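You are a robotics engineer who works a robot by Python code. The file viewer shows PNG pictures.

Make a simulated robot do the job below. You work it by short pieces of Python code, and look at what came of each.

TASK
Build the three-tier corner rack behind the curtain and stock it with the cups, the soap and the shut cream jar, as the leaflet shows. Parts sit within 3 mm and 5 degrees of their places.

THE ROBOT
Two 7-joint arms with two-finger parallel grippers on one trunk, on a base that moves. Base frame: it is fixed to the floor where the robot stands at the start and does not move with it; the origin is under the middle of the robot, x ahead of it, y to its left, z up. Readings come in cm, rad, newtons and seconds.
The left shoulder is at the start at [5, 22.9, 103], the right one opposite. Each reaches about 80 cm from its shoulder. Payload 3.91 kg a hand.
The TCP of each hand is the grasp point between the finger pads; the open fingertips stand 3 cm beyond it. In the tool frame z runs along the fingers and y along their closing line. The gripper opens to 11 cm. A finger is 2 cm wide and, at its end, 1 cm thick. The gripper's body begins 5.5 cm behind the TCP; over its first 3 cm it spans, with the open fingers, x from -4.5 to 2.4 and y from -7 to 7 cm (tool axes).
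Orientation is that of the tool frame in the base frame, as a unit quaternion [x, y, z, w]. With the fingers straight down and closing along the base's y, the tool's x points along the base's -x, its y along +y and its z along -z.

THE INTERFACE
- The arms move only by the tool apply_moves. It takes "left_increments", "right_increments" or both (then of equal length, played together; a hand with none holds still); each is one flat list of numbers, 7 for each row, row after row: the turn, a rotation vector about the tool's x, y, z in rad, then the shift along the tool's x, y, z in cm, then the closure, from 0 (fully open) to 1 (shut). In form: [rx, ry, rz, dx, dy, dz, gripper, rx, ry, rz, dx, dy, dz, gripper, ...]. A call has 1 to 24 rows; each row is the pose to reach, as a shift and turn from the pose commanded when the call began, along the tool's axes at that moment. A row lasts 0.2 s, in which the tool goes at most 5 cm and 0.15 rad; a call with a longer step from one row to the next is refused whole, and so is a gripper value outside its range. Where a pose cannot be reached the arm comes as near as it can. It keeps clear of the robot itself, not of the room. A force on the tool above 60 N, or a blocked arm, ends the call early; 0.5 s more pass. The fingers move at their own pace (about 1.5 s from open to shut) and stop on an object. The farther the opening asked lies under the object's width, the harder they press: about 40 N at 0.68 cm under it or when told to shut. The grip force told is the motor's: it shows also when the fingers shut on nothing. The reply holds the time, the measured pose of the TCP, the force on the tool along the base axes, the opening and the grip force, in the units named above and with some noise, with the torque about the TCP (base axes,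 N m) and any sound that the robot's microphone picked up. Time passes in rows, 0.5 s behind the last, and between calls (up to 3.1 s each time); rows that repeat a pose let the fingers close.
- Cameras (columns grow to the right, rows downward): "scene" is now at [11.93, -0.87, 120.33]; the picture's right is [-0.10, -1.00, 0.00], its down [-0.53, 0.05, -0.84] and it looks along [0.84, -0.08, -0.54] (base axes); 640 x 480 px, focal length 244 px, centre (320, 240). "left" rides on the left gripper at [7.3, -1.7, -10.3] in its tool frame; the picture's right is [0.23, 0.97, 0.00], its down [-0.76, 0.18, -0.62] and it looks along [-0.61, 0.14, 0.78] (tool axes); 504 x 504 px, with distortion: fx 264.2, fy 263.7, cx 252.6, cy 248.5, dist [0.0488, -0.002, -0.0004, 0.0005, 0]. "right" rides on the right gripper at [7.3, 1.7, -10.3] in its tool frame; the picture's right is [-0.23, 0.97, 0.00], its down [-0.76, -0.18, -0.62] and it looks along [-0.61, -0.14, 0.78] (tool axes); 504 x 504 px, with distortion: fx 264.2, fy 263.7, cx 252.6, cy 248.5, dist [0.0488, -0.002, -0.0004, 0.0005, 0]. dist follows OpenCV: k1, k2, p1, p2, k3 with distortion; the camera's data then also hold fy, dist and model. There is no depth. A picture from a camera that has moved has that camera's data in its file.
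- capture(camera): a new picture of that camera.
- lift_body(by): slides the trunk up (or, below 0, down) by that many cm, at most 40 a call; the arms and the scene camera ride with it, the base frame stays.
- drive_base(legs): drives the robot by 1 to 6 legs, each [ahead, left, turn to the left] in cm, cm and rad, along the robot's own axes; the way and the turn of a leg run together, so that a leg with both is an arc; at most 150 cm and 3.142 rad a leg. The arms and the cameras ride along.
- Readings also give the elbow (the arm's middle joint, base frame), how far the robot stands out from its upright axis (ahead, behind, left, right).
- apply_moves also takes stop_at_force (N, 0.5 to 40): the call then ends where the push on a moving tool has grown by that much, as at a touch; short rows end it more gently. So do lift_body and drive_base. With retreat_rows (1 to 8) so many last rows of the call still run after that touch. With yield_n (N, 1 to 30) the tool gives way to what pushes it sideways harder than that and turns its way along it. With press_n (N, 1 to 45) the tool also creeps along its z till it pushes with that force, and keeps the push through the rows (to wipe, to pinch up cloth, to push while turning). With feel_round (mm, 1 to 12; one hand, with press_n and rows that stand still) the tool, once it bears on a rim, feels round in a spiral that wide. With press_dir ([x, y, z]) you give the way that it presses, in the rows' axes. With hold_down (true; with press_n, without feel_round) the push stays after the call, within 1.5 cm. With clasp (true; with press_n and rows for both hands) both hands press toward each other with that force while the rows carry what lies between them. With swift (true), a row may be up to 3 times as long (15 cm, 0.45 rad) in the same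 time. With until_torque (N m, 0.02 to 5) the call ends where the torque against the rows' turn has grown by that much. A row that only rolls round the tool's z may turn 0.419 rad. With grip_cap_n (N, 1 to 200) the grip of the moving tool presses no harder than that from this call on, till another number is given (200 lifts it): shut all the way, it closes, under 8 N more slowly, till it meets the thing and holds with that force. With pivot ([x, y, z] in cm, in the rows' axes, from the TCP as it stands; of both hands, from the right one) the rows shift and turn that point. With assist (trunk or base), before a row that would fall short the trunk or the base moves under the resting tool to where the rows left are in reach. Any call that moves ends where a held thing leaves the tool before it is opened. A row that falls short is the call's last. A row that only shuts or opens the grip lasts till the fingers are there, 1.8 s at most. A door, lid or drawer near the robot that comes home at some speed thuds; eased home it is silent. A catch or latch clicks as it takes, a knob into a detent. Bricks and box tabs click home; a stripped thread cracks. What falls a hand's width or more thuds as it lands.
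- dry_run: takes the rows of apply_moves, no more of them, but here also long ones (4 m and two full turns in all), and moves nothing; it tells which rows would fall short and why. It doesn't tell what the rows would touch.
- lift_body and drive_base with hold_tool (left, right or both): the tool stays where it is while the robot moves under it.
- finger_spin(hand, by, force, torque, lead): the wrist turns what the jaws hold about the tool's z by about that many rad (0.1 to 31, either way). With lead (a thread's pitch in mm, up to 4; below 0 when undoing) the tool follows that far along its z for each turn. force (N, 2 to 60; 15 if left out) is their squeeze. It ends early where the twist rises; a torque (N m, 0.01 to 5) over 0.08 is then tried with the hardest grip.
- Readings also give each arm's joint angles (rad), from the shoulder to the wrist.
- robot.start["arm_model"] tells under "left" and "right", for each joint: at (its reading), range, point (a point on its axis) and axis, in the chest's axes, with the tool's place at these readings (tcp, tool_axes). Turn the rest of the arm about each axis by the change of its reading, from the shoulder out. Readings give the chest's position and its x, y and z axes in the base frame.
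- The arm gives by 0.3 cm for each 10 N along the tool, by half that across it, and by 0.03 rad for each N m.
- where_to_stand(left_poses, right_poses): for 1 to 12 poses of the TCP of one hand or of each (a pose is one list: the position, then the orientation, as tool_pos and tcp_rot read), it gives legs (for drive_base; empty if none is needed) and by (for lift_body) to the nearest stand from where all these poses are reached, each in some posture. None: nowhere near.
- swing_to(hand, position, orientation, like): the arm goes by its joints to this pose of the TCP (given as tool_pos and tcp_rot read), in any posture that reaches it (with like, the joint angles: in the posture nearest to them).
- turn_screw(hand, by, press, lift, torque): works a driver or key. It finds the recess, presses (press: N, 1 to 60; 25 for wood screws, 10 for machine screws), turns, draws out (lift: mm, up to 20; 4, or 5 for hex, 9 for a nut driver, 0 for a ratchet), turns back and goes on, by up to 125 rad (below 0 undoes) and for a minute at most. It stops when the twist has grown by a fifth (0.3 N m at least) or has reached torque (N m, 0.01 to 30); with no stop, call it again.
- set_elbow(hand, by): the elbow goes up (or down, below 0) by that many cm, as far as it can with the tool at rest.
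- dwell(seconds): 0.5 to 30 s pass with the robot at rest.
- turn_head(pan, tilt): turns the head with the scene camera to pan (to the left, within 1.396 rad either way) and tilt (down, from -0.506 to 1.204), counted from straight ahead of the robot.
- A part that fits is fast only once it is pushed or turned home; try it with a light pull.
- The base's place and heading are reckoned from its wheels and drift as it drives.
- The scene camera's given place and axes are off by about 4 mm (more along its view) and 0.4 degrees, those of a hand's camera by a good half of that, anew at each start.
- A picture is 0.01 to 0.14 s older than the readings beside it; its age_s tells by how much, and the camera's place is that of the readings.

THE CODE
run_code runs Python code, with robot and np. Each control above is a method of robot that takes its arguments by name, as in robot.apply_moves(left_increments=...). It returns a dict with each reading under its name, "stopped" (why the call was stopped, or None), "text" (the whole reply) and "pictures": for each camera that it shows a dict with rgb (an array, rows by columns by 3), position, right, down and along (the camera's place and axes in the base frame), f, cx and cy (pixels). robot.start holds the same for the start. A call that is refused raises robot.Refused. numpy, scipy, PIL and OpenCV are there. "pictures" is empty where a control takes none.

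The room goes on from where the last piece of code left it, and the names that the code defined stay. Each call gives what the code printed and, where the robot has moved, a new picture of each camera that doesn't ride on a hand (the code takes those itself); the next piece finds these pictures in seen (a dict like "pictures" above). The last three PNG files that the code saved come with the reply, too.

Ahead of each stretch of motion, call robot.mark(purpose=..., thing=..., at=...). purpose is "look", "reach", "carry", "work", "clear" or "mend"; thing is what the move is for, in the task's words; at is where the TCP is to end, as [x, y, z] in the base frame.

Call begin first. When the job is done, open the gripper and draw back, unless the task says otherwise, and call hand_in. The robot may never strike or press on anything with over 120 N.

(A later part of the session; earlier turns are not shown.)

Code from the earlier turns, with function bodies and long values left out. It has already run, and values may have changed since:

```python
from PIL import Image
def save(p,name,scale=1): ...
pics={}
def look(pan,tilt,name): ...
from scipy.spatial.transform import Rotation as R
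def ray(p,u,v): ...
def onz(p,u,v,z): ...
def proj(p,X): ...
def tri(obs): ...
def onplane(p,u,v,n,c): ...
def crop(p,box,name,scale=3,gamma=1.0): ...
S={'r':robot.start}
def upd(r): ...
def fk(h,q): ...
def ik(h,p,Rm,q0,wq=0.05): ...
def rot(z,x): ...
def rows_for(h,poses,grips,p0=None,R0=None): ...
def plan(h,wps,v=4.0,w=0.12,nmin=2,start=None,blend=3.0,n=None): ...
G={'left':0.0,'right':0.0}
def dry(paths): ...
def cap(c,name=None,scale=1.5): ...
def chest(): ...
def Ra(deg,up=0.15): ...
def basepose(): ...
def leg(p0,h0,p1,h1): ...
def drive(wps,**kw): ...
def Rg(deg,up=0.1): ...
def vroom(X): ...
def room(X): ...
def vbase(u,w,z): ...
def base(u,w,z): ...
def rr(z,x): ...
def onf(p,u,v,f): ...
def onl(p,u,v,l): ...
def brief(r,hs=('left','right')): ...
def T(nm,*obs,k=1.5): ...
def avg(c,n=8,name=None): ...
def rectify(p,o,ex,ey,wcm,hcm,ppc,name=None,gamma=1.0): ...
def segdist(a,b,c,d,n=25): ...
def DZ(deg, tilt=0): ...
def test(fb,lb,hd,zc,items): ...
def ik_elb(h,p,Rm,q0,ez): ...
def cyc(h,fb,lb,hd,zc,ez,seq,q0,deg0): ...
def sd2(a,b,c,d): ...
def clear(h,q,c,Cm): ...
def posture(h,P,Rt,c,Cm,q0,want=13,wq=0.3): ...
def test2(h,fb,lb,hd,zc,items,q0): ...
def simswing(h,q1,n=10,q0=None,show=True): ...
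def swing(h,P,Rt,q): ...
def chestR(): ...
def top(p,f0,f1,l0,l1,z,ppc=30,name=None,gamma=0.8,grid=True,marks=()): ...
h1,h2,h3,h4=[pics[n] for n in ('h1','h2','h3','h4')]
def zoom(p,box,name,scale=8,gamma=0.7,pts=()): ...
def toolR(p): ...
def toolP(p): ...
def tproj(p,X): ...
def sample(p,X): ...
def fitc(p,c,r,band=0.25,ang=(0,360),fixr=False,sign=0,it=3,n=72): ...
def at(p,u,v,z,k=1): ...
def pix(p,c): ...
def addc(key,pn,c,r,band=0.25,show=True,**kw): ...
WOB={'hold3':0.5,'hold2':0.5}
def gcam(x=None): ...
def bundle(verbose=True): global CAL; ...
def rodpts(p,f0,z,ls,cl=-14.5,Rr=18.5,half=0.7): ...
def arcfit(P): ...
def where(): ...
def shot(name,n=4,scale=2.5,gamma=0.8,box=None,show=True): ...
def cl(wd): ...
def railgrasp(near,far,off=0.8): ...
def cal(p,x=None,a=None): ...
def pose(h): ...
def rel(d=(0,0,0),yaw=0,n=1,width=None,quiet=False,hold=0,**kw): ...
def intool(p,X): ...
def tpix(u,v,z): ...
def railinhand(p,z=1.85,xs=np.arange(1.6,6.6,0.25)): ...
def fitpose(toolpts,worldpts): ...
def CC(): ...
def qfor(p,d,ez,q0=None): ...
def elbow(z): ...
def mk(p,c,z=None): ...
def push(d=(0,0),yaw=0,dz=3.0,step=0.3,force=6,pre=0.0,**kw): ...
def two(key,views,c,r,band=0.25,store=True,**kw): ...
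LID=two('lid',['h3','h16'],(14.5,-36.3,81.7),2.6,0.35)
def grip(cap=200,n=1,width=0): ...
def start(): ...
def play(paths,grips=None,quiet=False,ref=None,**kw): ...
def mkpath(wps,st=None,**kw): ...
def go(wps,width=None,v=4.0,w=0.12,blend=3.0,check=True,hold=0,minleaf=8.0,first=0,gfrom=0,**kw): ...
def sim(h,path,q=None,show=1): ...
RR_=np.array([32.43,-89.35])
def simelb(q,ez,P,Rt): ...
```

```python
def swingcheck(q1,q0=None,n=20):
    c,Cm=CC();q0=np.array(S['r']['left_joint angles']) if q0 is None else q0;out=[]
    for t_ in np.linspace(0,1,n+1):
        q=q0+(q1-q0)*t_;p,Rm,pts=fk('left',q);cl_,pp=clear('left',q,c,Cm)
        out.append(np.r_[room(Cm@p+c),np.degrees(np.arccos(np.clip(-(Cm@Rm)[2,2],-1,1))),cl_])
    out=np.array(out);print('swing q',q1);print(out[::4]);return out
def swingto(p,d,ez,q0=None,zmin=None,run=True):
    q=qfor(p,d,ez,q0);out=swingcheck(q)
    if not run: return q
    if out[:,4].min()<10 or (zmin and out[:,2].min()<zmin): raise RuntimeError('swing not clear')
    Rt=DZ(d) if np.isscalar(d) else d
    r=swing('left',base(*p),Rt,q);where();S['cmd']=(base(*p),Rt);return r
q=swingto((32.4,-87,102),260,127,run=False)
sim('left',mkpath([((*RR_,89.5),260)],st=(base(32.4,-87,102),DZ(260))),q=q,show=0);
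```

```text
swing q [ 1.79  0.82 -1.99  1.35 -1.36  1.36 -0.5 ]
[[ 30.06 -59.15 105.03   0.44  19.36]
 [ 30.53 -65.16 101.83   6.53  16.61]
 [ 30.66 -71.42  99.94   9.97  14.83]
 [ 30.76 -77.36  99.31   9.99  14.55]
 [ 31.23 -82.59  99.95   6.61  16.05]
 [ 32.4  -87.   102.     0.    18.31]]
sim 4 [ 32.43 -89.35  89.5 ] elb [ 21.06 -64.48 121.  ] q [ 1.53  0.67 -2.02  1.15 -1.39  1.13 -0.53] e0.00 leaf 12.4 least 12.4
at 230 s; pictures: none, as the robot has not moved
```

```python
robot.mark(purpose="carry", thing="green cup", at=list(base(*RR_,89.5)))
r=swingto((32.4,-87,102),260,127,zmin=97)
r=go([((RR_[0],RR_[1]+0.3,97),260),((*RR_,91.5),260)],blend=4)
p=shot('h18')
```

```text
swing q [ 1.79  0.82 -1.99  1.35 -1.36  1.36 -0.5 ]
[[ 30.06 -59.15 105.03   0.44  19.36]
 [ 30.53 -65.16 101.83   6.53  16.61]
 [ 30.66 -71.42  99.94   9.97  14.83]
 [ 30.76 -77.36  99.31   9.99  14.55]
 [ 31.23 -82.59  99.95   6.61  16.05]
 [ 32.4  -87.   102.     0.    18.31]]
t=232.8 stopped=None
 left: room [ 32.52 -86.96 102.07] F [ 0.07  0.44 -0.9 ] w 5.64 gf 12.1 elbow [ 21.37 -59.28 126.76] q [ 1.77  0.83 -1.96  1.36 -1.38  1.37 -0.49]
TCP [ 32.53 -86.91 102.03] deg 260.03 tilt mrad [-0.25 -4.06]
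sim 3 [ 32.43 -89.35  91.5 ] elb [ 21.27 -63.79 121.72] q [ 1.56  0.69 -1.98  1.18 -1.41  1.18 -0.52] e0.00 leaf 13.3 least 13.3
t=234.1 stopped=None
 left: room [ 32.25 -89.4   91.3 ] F [ 0.88 -0.14 -0.2 ] w 5.64 gf 12.2 elbow [ 21.43 -63.5  121.54] q [ 1.54  0.7  -1.96  1.19 -1.43  1.18 -0.51]
TCP [ 32.3  -89.39  91.27] deg 259.96 tilt mrad [ 1.6  -6.28]
at 234 s; pictures: scene, h18.png
```

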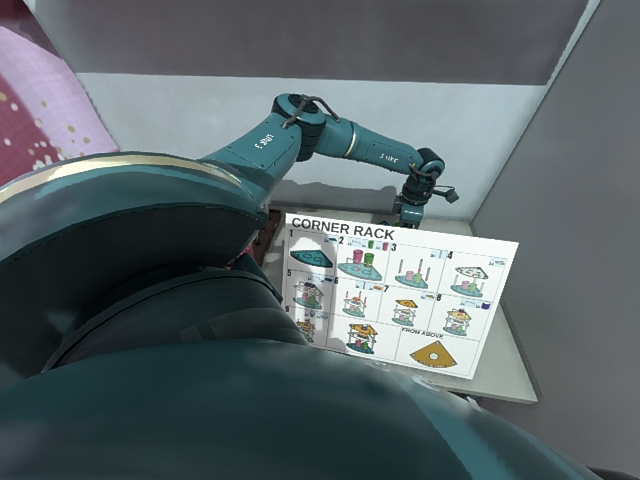

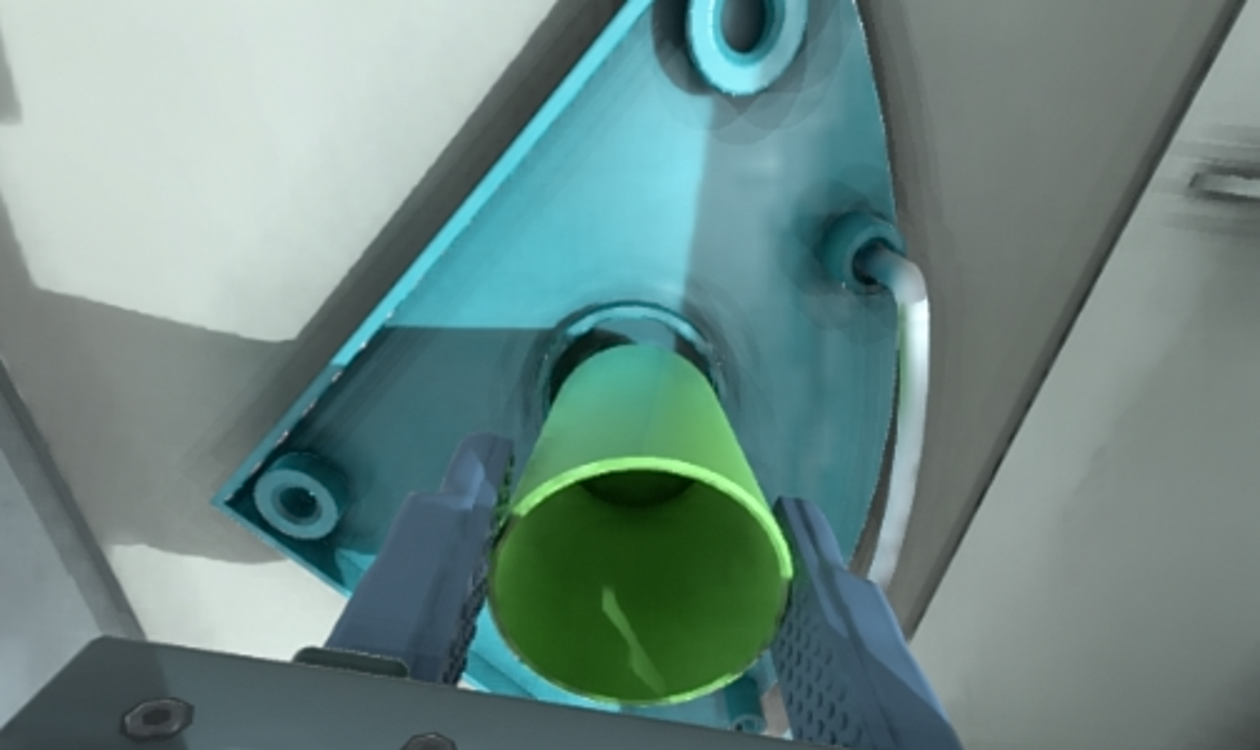

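```python
a_=addc('apex','h18',(42.72,-86.0,82.73),1.2)
b_=fitc(p,(30.47,-97.75,82.73),1.2,0.25,ang=(10,170),fixr=True);print(b_)
ring=fitc(p,(*RR_,81.88),2.87,0.2,ang=(215,325),fixr=True);print(ring)
bot=room(p['P']+p['R'].apply([0,0,7.9]));print('bottom',bot,fitc(p,bot,2.3,0.25,ang=(215,325),fixr=True))
top(p,28,37,-94,-85,81.88,70,'c1.png',marks=[(*RR_,2.6,2.87)]);
```

```text
apex h18 [ 42.78 -85.94  82.73] r 1.21 e 0.007
(array([ 30.48, -97.77,  82.73]), 1.2, 0.007763077945773637)
(array([ 32.45, -89.22,  81.88]), 2.87, 0.00581214807284681)
bottom [ 32.31 -89.44  83.37] (array([ 32.29, -89.26,  83.37]), 2.3, 0.008755255532075268)
at 234 s; pictures: c1.png
```

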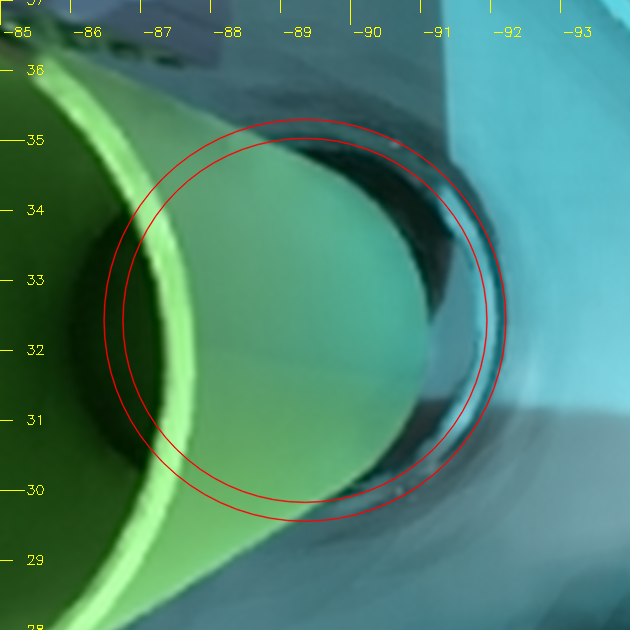

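```python
r=push((0.15,0.03),dz=2.6,step=0.3,force=4,pre=0.6)
p=shot('h19',show=False)
top(p,28,37,-94,-85,81.88,70,'c1.png',marks=[(32.45,-89.3,2.5,2.8)]);
```

```text
t=235.7 stopped=stopped in row 6 (left hand): the force on the tool changed by as much as was asked; the commanded pose now lies on the row's line, as far along as the tool got
 left: room [ 32.45 -89.48  90.22] F [0.45 0.25 0.  ] w 5.63 gf 12.3 elbow [ 21.28 -63.89 120.73] q [ 1.51  0.69 -1.96  1.16 -1.43  1.16 -0.53]
TCP [ 32.52 -89.42  90.15] deg 259.90 tilt mrad [-0.03 -6.68]
torque [ 0.01 -0.02 -0.01]
at 236 s; pictures: scene, c1.png
```

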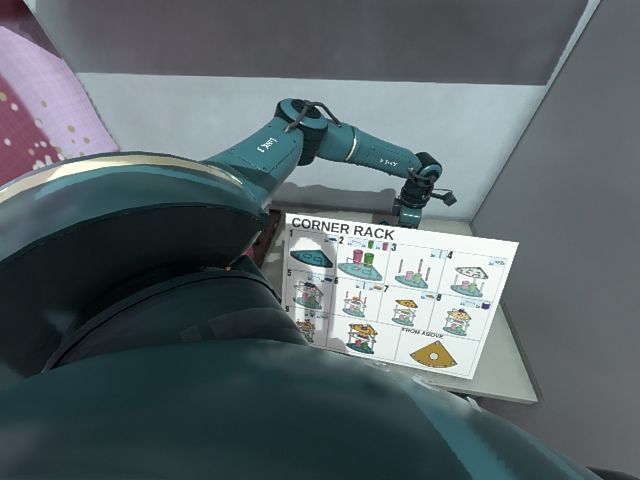

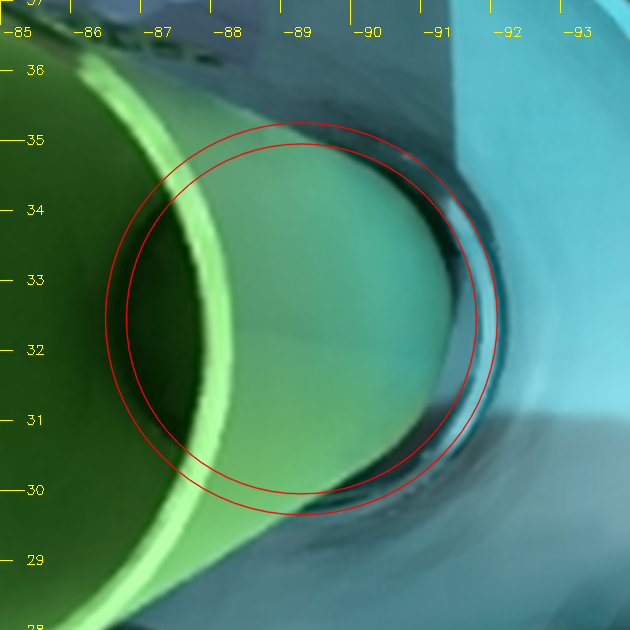

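```python
PT=bundle(False)
c2=cal(h2);c10=cal(pics['h10']);c15=cal(pics['h15']);c18=cal(pics['h18']);c19=cal(pics['h19'])
def radial(p,c,z,a,rs):
    X=np.array([base(c[0]+r*np.cos(np.radians(a)),c[1]+r*np.sin(np.radians(a)),z) for r in rs]);return sample(p,X)
cc=(45.3,-86.0)
for z in (81.3,81.8,82.3):
    out=[]
    for nm,p,a in [('h2',c2,213),('h18',c18,213),('h2',c2,150),('h9',cal(pics['h9']),150),('h15',c15,144),('h2',c2,144)]:
        rs=np.linspace(20.3,22.8,126);v=np.mean([radial(p,cc,z,a+d,rs) for d in (-1,0,1)],0);s_=v[:,1]-v[:,0]
        lvl=(s_[:8].mean()+s_[-8:].mean())/2;i=np.where(s_>lvl)[0][-1];out.append((nm,round(float(rs[i]),2)))
    print(z,out)
ims=[top(p,28.5,36.5,-93.3,-85.3,82.3,55,marks=[(32.43,-89.33,2.5,2.8)]) for p in (c2,c10,c15)]
Image.fromarray(np.hstack(ims)).save('c1.png')
zoom(pics['h19'],(200,105,310,185),'c2.png',11,0.6);
```

```text
CAL t [-0.29 -0.19  0.11] r mrad [-5.29  1.5   3.45] sd [0.04 0.02 0.1 ] [0.64 1.25 1.15]
grip [ 0.98  5.63  2.96  2.34 -6.49  2.54  4.63  2.93 -3.97] max res 0.44
81.3 [('h2', 21.1), ('h18', 21.12), ('h2', 21.04), ('h9', 21.12), ('h15', 21.12), ('h2', 21.06)]
81.8 [('h2', 21.04), ('h18', 21.0), ('h2', 21.0), ('h9', 21.0), ('h15', 20.94), ('h2', 21.0)]
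82.3 [('h2', 20.98), ('h18', 20.86), ('h2', 20.94), ('h9', 20.9), ('h15', 20.74), ('h2', 20.92)]
at 236 s; pictures: c1.png, c2.png
```

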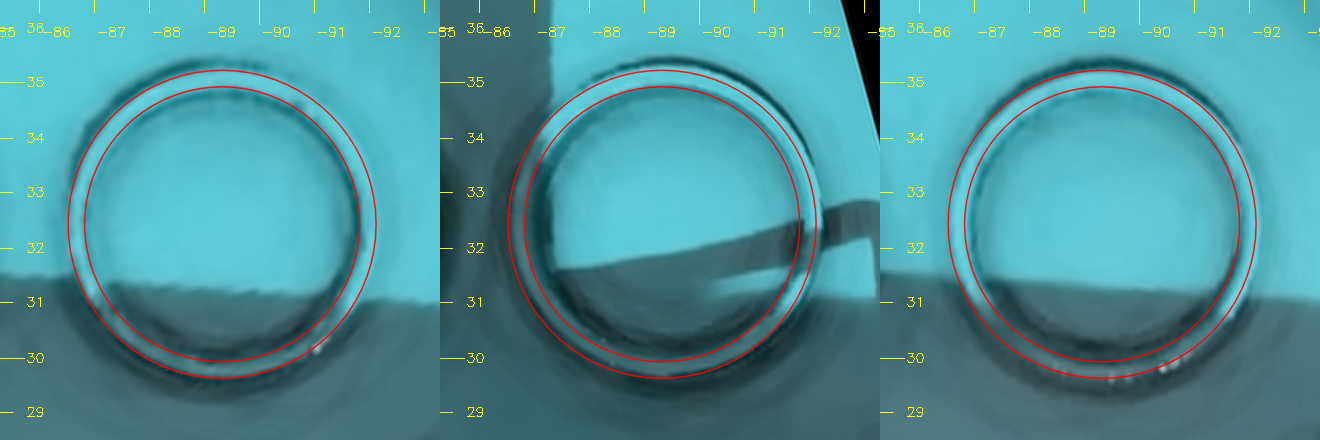

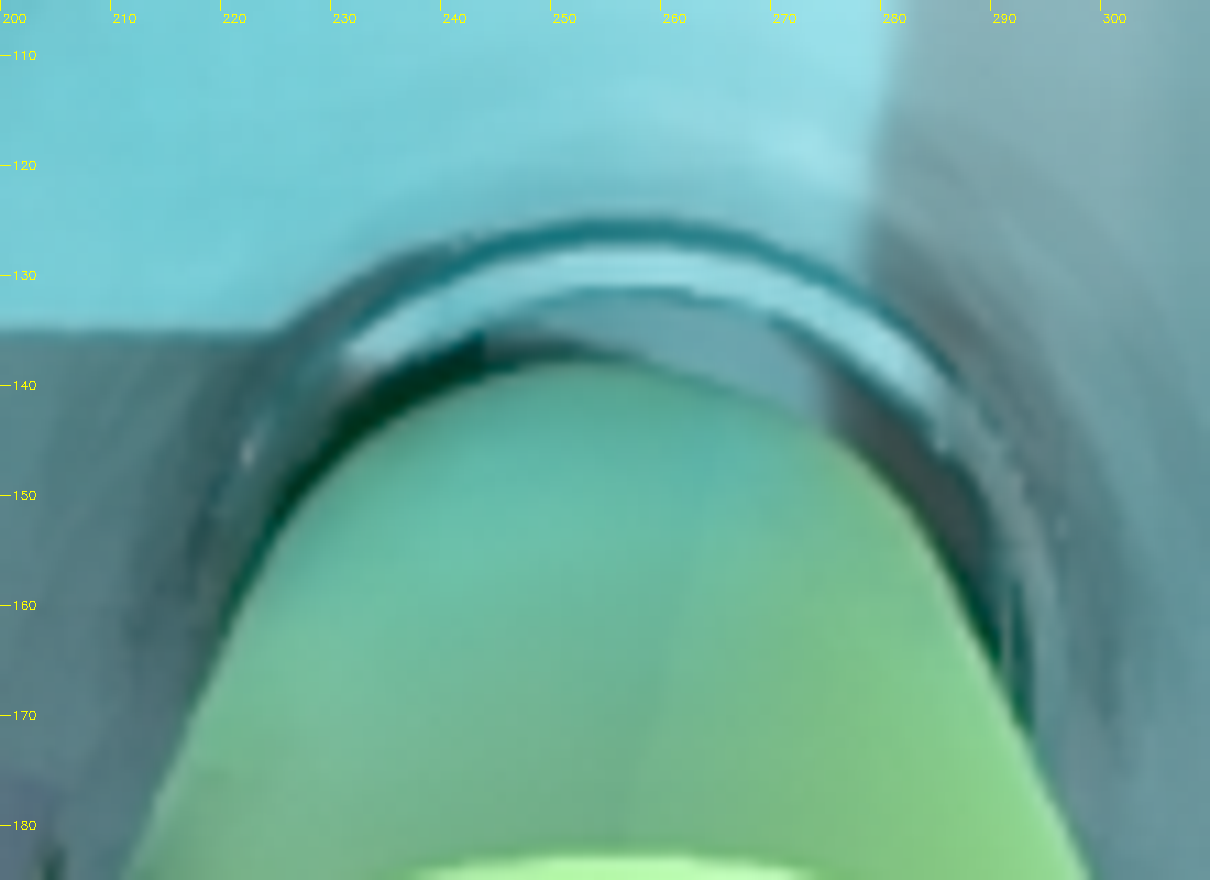

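```python
r=push((-0.06,-0.18),dz=1.5,step=0.25,force=4,pre=-0.1)
p=shot('h20',show=False)
zoom(pics['h20'],(200,105,310,185),'c2.png',8,0.6);
```

```text
t=237.7 stopped=stopped in row 7 (left hand): the force on the tool changed by as much as was asked; the commanded pose now lies on the row's line, as far along as the tool got
 left: room [ 32.41 -89.65  89.57] F [ 0.07  0.44 -0.1 ] w 5.63 gf 12.6 elbow [ 20.99 -64.57 120.3 ] q [ 1.5   0.67 -1.96  1.14 -1.44  1.15 -0.52]
TCP [ 32.44 -89.6   89.56] deg 259.90 tilt mrad [4.25 0.85]
torque [0.01 0.   0.  ]
at 238 s; pictures: scene, c2.png
```

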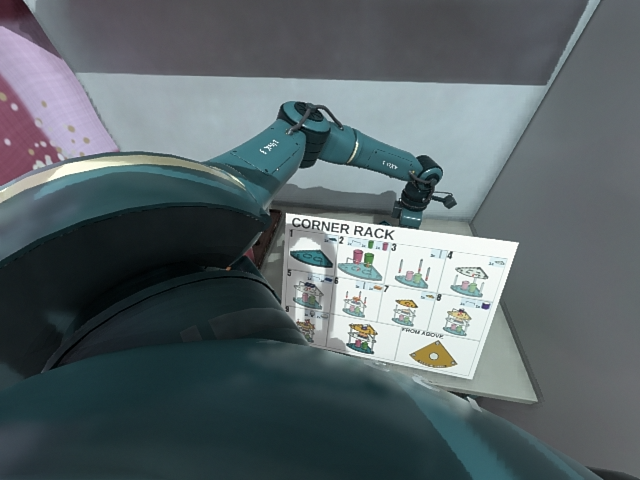

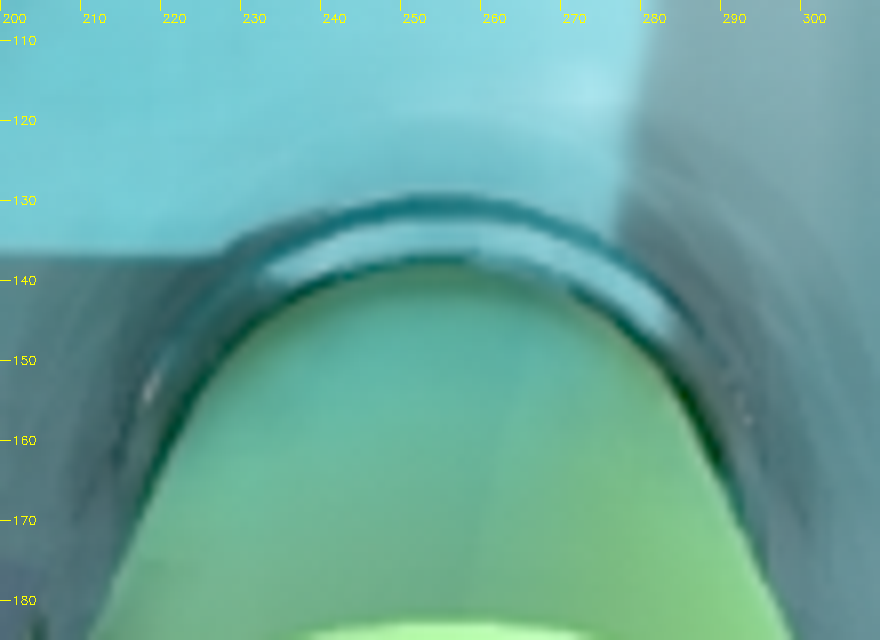

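```python
robot.mark(purpose="clear", thing="green cup", at=list(base(32.4,-88,100)))
r=grip(200,width=8.0)
robot.mark(purpose="reach", thing="pink cup", at=list(base(23.35,-45,89.5)))
P=room(pose('left')[0])
r=go([((P[0],P[1],97),260),((31,-78,102),250),((29,-58,103),235),((23.0,-46,99),225)],blend=5,hold=1)
p=shot('h21')
```

```text
t=238.4 stopped=None
 left: room [ 32.42 -89.65  89.56] F [-0.31  0.32  0.4 ] w 8.03 gf 0.0 elbow [ 20.99 -64.57 120.3 ] q [ 1.5   0.67 -1.96  1.14 -1.44  1.16 -0.52]
sim 14 [ 23. -46.  99.] elb [ -2.3  -29.74 118.27] q [ 1.82  2.18 -1.85  2.03 -1.73  1.57 -1.72] e0.00 leaf 18.4 least 13.1
t=242.0 stopped=None
 left: room [ 22.84 -45.94  98.89] F [-0.24  1.08  0.6 ] w 8.03 gf 0.2 elbow [ -2.7  -29.66 117.68] q [ 1.87  2.2  -1.87  2.04 -1.75  1.6  -1.72]
TCP [ 22.77 -45.98  98.9 ] deg 225.12 tilt mrad [-1.49 -2.78]
at 242 s; pictures: scene, h21.png
```

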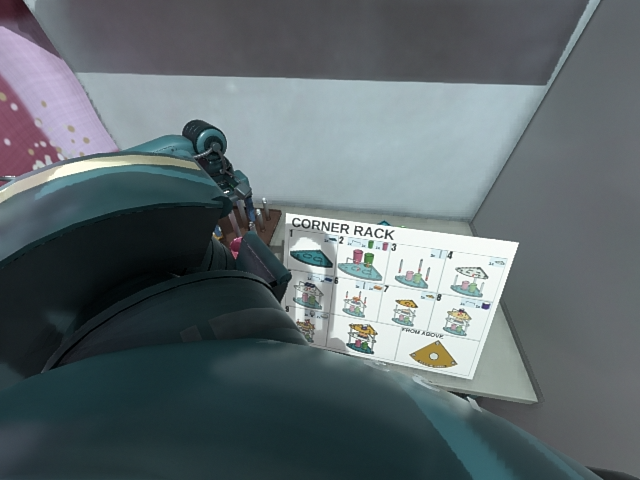

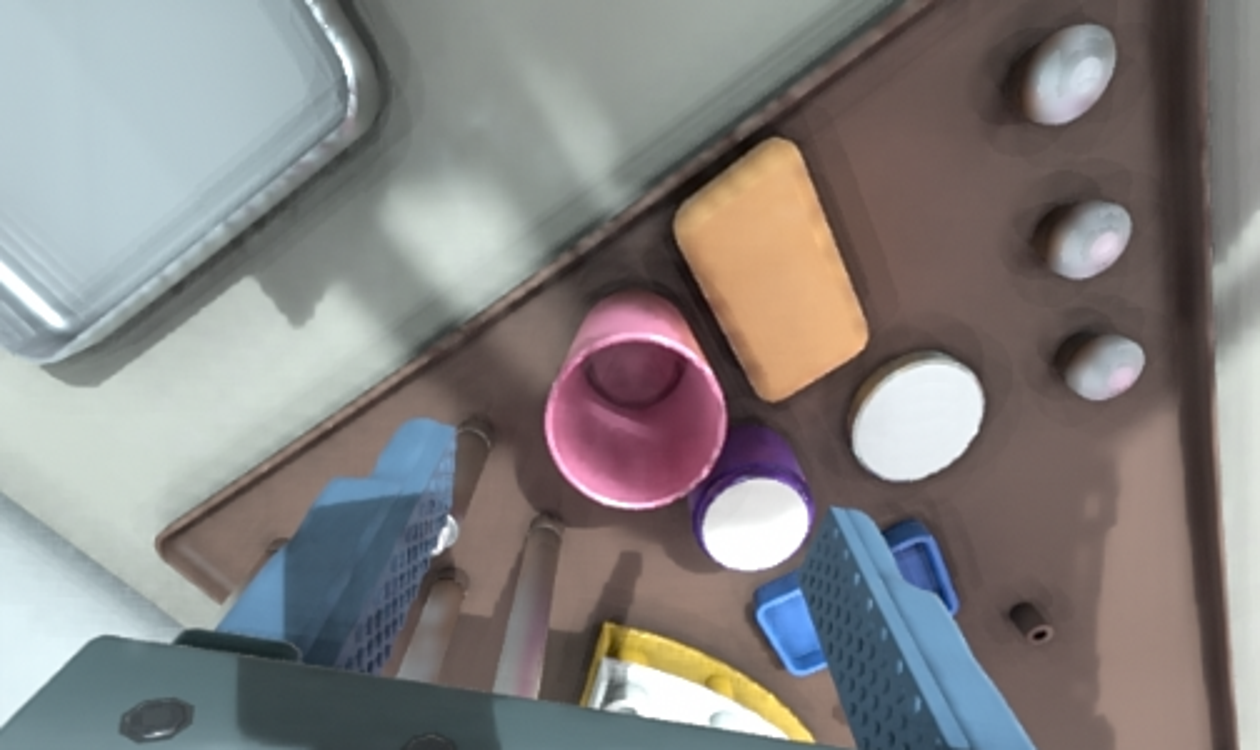

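```python
PC=two('pink',['h3','h21'],(23.35,-45.0,88.9),2.85,0.15)
LID=two('lid',['h3','h16','h21'],LID[0],2.6,0.2)
JAR=two('jar',['h3','h21',('h16',(60,200))],(21.9,-37.5,85.2),2.15,0.3)
WOB.update(pink=0.5,lid=0.6,jar=0.6)
PT=bundle(False)
c21=cal(pics['h21']);c3=cal(h3)
print(fitc(c21,(*PC[0][:2],88.9),2.85,0.15),fitc(c3,(*PC[0][:2],88.9),2.85,0.15))
Image.fromarray(np.hstack([top(p,19,28,-49.5,-40.5,88.9,55,marks=[(*PC[0][:2],2.85)]) for p in (c3,c21)])).save('c1.png')
```

```text
pink [ 23.37 -44.99  88.81] [(2.86, 0.006), (2.77, 0.019)] [0.0, 0.0]
lid [ 14.59 -36.26  81.59] [(2.59, 0.026), (2.64, 0.007), (2.65, 0.014)] [0.05, 0.06, 0.05]
jar [ 22.13 -37.57  85.21] [(2.18, 0.007), (2.18, 0.011), (2.15, 0.006)] [0.01, 0.04, 0.03]
CAL t [-0.3  -0.18  0.12] r mrad [-5.32  1.85  3.82] sd [0.04 0.02 0.1 ] [0.63 1.23 1.1 ]
grip [ 0.97  5.63  2.96  2.34 -6.49  2.54  4.62  2.92 -3.97] max res 0.45
(array([ 23.35, -45.03,  88.9 ]), np.float64(2.751895302621841), 0.01716011008039469) (array([ 23.35, -45.  ,  88.9 ]), np.float64(2.853557585357838), 0.006501896784838522)
at 242 s; pictures: c1.png
```

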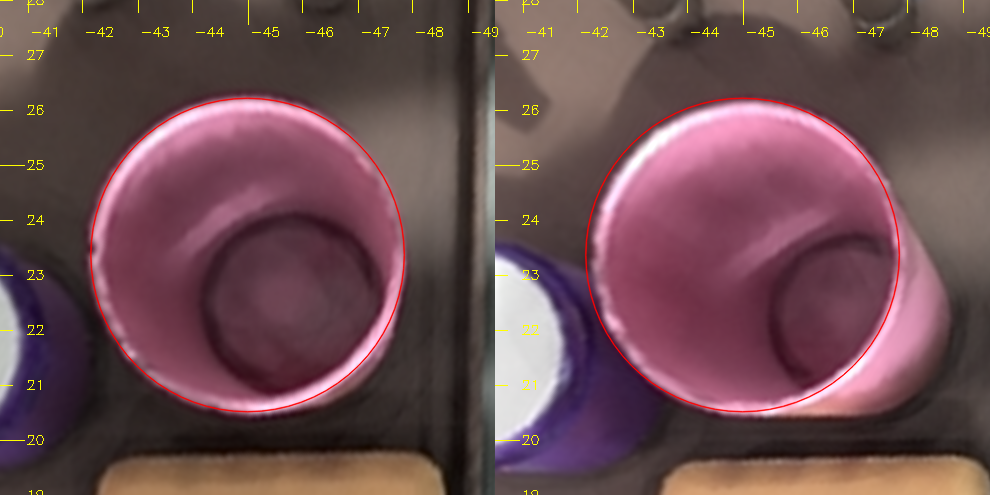

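```python
r=go([((23.35,-45.03,94),225),((23.35,-45.03,88.8),225)],width=7.2,v=3,hold=1)
r=grip(15)
p=shot('h22',show=False);where()
if r['left_grasp_force']<8: r=grip(15);p=shot('h22',show=False)
def tfit(p,c,r,**kw):
    """fit a circle square to the tool's z, in tool coordinates"""
    cw=room(p['P']+p['R'].apply(c));c2,r2,e=fitc(p,cw,r,**kw);return intool(p,c2),r2,e
for nm in ('h17','h20','h22'):
    q=cal(pics[nm]);zr=-0.54 if nm!='h22' else room(q['P'])[2]-88.9
    print(nm,tfit(q,(0,0,zr),2.8,band=0.15),tfit(q,(0,0,zr+8.45),2.3,band=0.3,ang=(np.array([-45,45])+(260 if nm!='h22' else 225)),fixr=True))
crop(p,(0,0,504,300),'c1.png',2,0.7)
```

```text
sim 4 [ 23.35 -45.03  88.8 ] elb [ -1.42 -30.31 116.42] q [ 1.91  2.16 -2.22  1.89 -1.87  1.3  -1.75] e0.00 leaf 16.5 least 16.5
t=243.4 stopped=None
 left: room [ 23.47 -44.67  88.59] F [ 0.56 -0.77 -0.4 ] w 7.22 gf 0.0 elbow [ -0.89 -30.13 116.68] q [ 1.89  2.15 -2.21  1.87 -1.85  1.28 -1.76]
TCP [ 23.43 -44.71  88.61] deg 225.03 tilt mrad [-4.63 -4.48]
t=245.3 stopped=None
 left: room [ 23.48 -44.67  88.62] F [-0.06 -0.13  0.5 ] w 5.72 gf 12.3 elbow [ -1.3  -30.36 116.89] q [ 1.89  2.15 -2.21  1.88 -1.85  1.28 -1.76]
TCP [ 23.44 -44.71  88.63] deg 225.02 tilt mrad [-3.81 -4.83]
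h17 (array([ 0.  , -0.03, -0.54]), np.float64(2.684634969429155), 0.01589217298649623) (array([-0.19,  0.08,  7.91]), 2.3, 0.023880944254760783)
h20 (array([ 0.06, -0.07, -0.54]), np.float64(2.7615751109386735), 0.010104370047043065) (array([-0.09,  0.12,  7.91]), 2.3, 0.019799218529595465)
h22 (array([ 0.06, -0.06, -0.27]), np.float64(2.758447807450055), 0.012236353617092369) (array([0.25, 0.03, 8.18]), 2.3, 0.00961989101138314)
at 245 s; pictures: scene, c1.png
```

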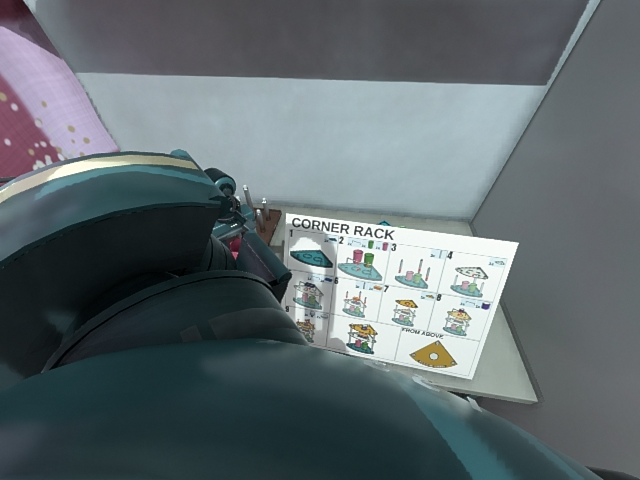

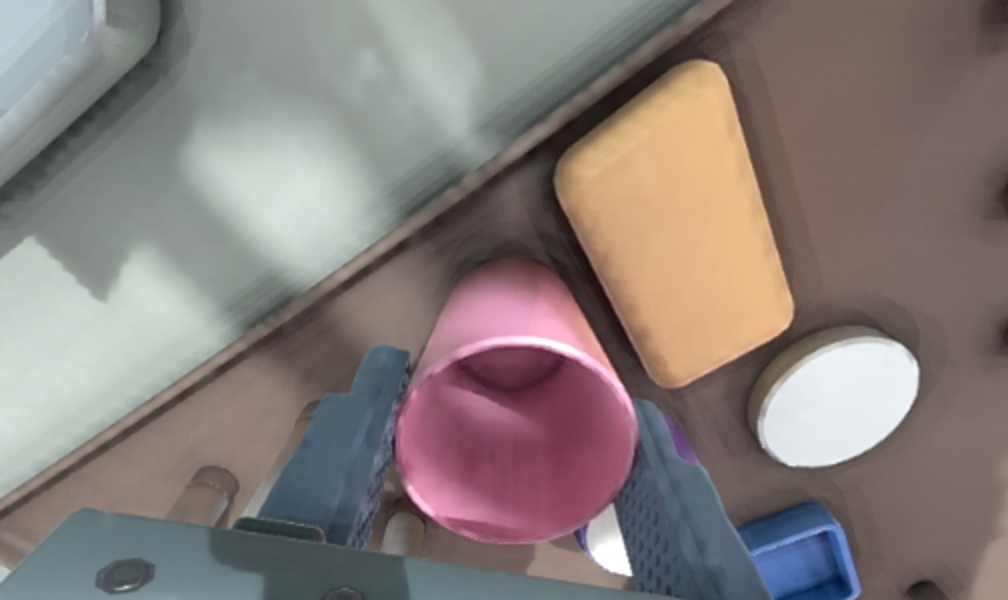

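```python
def tcpfor(xy,off,deg):
    a=np.radians(deg);x=np.array([np.cos(a),np.sin(a)]);y=np.array([np.sin(a),-np.cos(a)])
    return np.array(xy[:2])-off[0]*x-off[1]*y
RL_=RR_*0+np.array([32.57,-82.2]);t=tcpfor(RL_,(0.2,0),250)
robot.mark(purpose="carry", thing="pink cup", at=list(base(*t,89.8)))
r=go([((23.4,-44.9,100),225),((30,-58,102),235),((32.5,-80,101),250),((*t,97),250),((*t,92),250)],blend=5,hold=1)
p=shot('h23')
addc('apex','h23',(42.72,-86.0,82.73),1.2)
print(tfit(p,(0.2,0,8.18),2.3,band=0.3,ang=(205,295),fixr=True))
print(fitc(p,(*RL_,82.25),2.5,0.2,ang=(200,300),fixr=True))
top(p,28,37,-86.7,-77.7,82.25,70,'c1.png',marks=[(*RL_,2.5,2.8)]);
```

```text
sim 15 [ 32.64 -82.01  92.  ] elb [ 21.39 -56.51 122.28] q [ 1.58  0.93 -1.98  1.4  -1.5   1.18 -0.69] e0.00 leaf 13.4 least 13.4
t=249.0 stopped=None
 left: room [ 32.76 -82.15  91.91] F [-0.01 -0.95 -0.4 ] w 5.72 gf 11.5 elbow [ 21.3  -56.98 122.4 ] q [ 1.6   0.91 -2.    1.39 -1.48  1.18 -0.7 ]
TCP [ 32.73 -82.23  91.83] deg 249.95 tilt mrad [-3.93  3.6 ]
apex h23 [ 42.68 -85.96  82.73] r 1.19 e 0.001
(array([0.27, 0.01, 8.18]), 2.3, 0.01001478286186645)
(array([ 32.5 , -82.16,  82.25]), 2.5, 0.025969522392936595)
at 249 s; pictures: scene, h23.png, c1.png
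```

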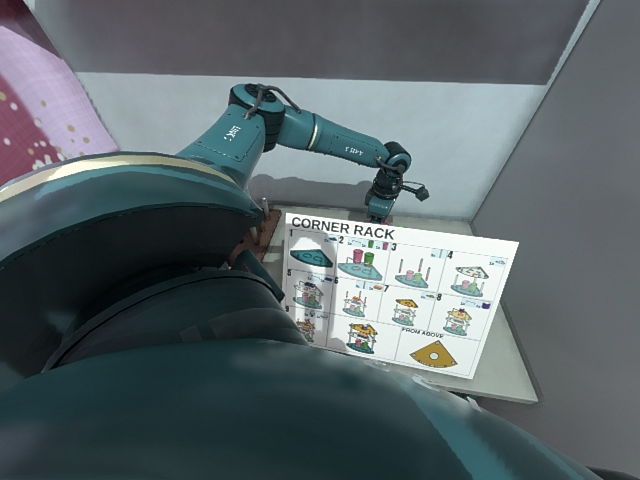

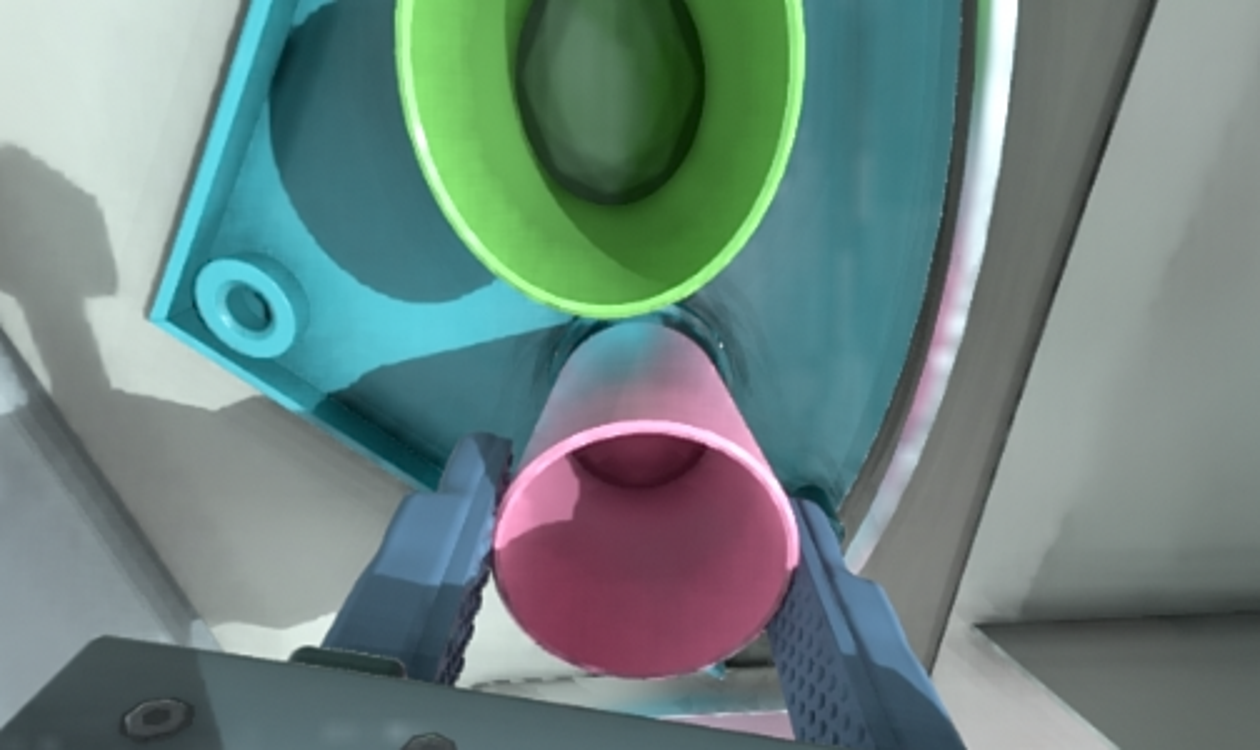

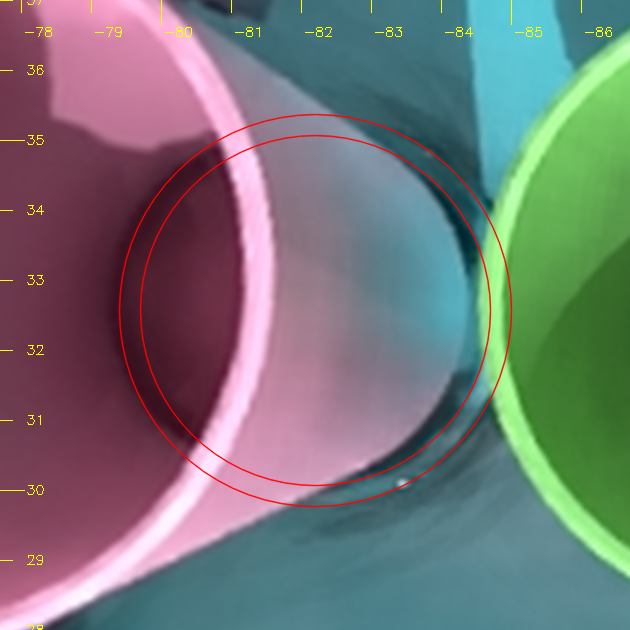

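```python
r=push((-0.11,0.19),dz=3.0,step=0.3,force=4,pre=0.7)
p=shot('h24',show=False)
zoom(p,(200,100,310,180),'c2.png',8,0.6);
```

```text
t=251.2 stopped=stopped in row 8 (left hand): the force on the tool changed by as much as was asked; the commanded pose now lies on the row's line, as far along as the tool got
 left: room [ 32.58 -82.14  89.93] F [1.33 0.42 0.7 ] w 5.72 gf 12.5 elbow [ 21.2  -57.23 121.43] q [ 1.55  0.9  -2.    1.37 -1.49  1.13 -0.7 ]
TCP [ 32.62 -82.17  89.86] deg 249.95 tilt mrad [-0.81  3.47]
torque [-0.04  0.02  0.03]
at 251 s; pictures: scene, c2.png
```

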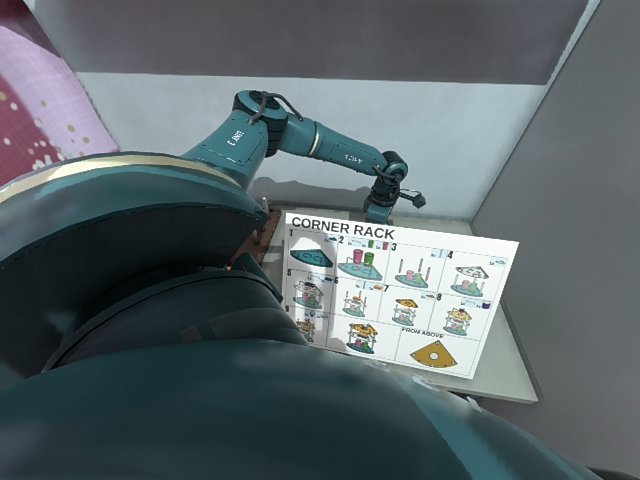

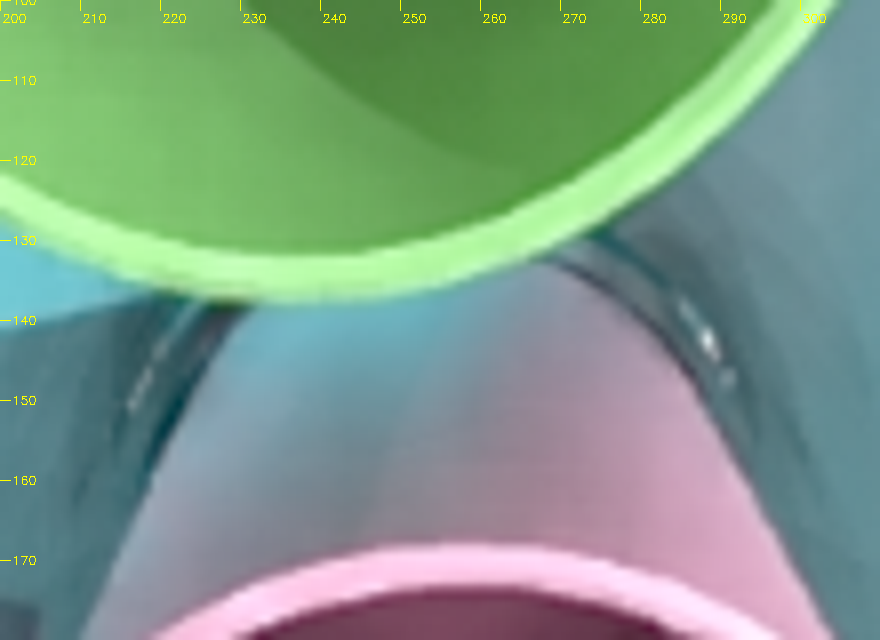

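```python
robot.mark(purpose="clear", thing="pink cup", at=list(base(32.5,-82,98)))
r=grip(200,width=7.4)
robot.mark(purpose="reach", thing="long post", at=list(base(30,-39.3,94)))
P=room(pose('left')[0])
r=go([((P[0],P[1],99),250),((33,-60,104),235),((31,-42,104),225)],blend=5,hold=1)
p=shot('h25')
```

```text
t=251.8 stopped=None
 left: room [ 32.52 -82.09  89.95] F [ 0.26  0.19 -0.2 ] w 7.41 gf 0.0 elbow [ 21.2  -57.23 121.43] q [ 1.55  0.9  -2.    1.38 -1.49  1.13 -0.69]
sim 13 [ 31. -42. 104.] elb [  3.15 -31.54 118.59] q [ 1.92  2.   -1.74  1.66 -1.7   1.73 -1.93] e0.00 leaf 26.0 least 13.4
t=255.2 stopped=None
 left: room [ 30.93 -41.79 104.09] F [-0.06  0.51 -0.5 ] w 7.41 gf 0.1 elbow [  3.04 -31.51 118.3 ] q [ 1.94  2.01 -1.75  1.66 -1.72  1.74 -1.93]
TCP [ 30.98 -41.83 104.03] deg 224.91 tilt mrad [1.98 2.44]
at 255 s; pictures: scene, h25.png
```

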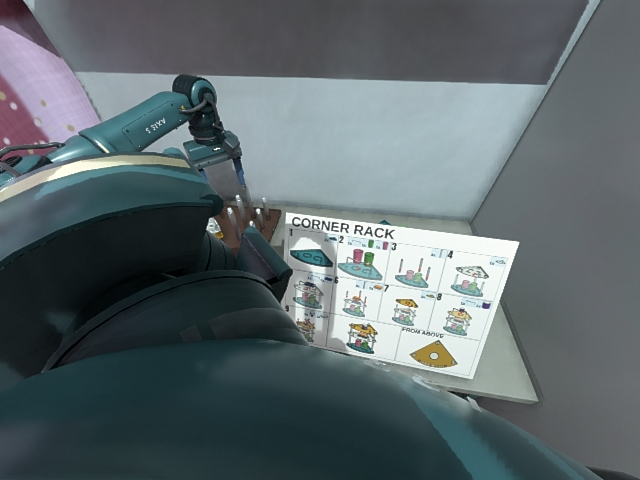

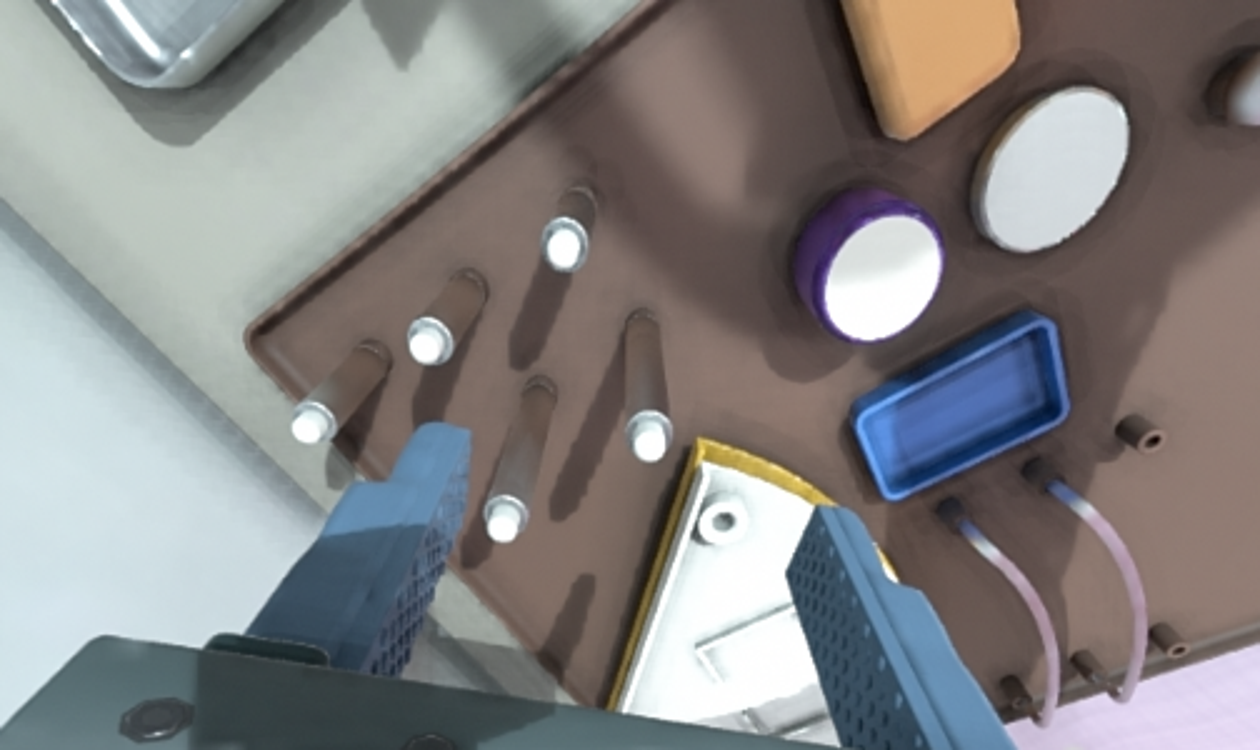

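```python
c25=cal(pics['h25']);c3=cal(h3)
PTOP={}
for nm,a_,b_ in [('S1',(365,343),(565,249)),('S2',(236,395),(427,347)),('S3',(115,443),(309,428)),('L1',(415,519),(650,443)),]:
    PTOP[nm]=T(nm,(c3,*a_),(c25,*b_),k=2.5)
print('L2',at(c25,503,527,PTOP['L1'][2],2.5))
print('bases',[at(c25,u,v,81.5,2.5) for u,v in [(580,207),(468,290),(372,360),(641,328),(539,393)]])
zoom(pics['h25'],(110,60,280,230),'c1.png',6.5,0.8);
for nm in ('S1','S2','S3','L1'):
    c=PTOP[nm].copy();c[2]-=1.2
Image.fromarray(np.vstack([np.hstack([top(p,c[0]-1.5,c[0]+1.5,c[1]-1.5,c[1]+1.5,c[2],100,gamma=1.5) for c in PTOP.values()]) for p in (c3,c25)])).save('c2.png')
```

```text
S1 [ 31.28 -45.61  89.46] [0.04, 0.04]
S2 [ 37.32 -45.74  89.27] [0.02, 0.02]
S3 [ 43.16 -45.91  89.44] [0.01, 0.01]
L1 [ 31.49 -40.12  93.72] [0.03, 0.03]
L2 [ 37.53 -40.25  93.72]
bases [array([ 31.15, -45.75,  81.5 ]), array([ 37.18, -45.85,  81.5 ]), array([ 43.06, -45.94,  81.5 ]), array([ 31.44, -40.41,  81.5 ]), array([ 37.28, -40.53,  81.5 ])]
at 255 s; pictures: c1.png, c2.png
```

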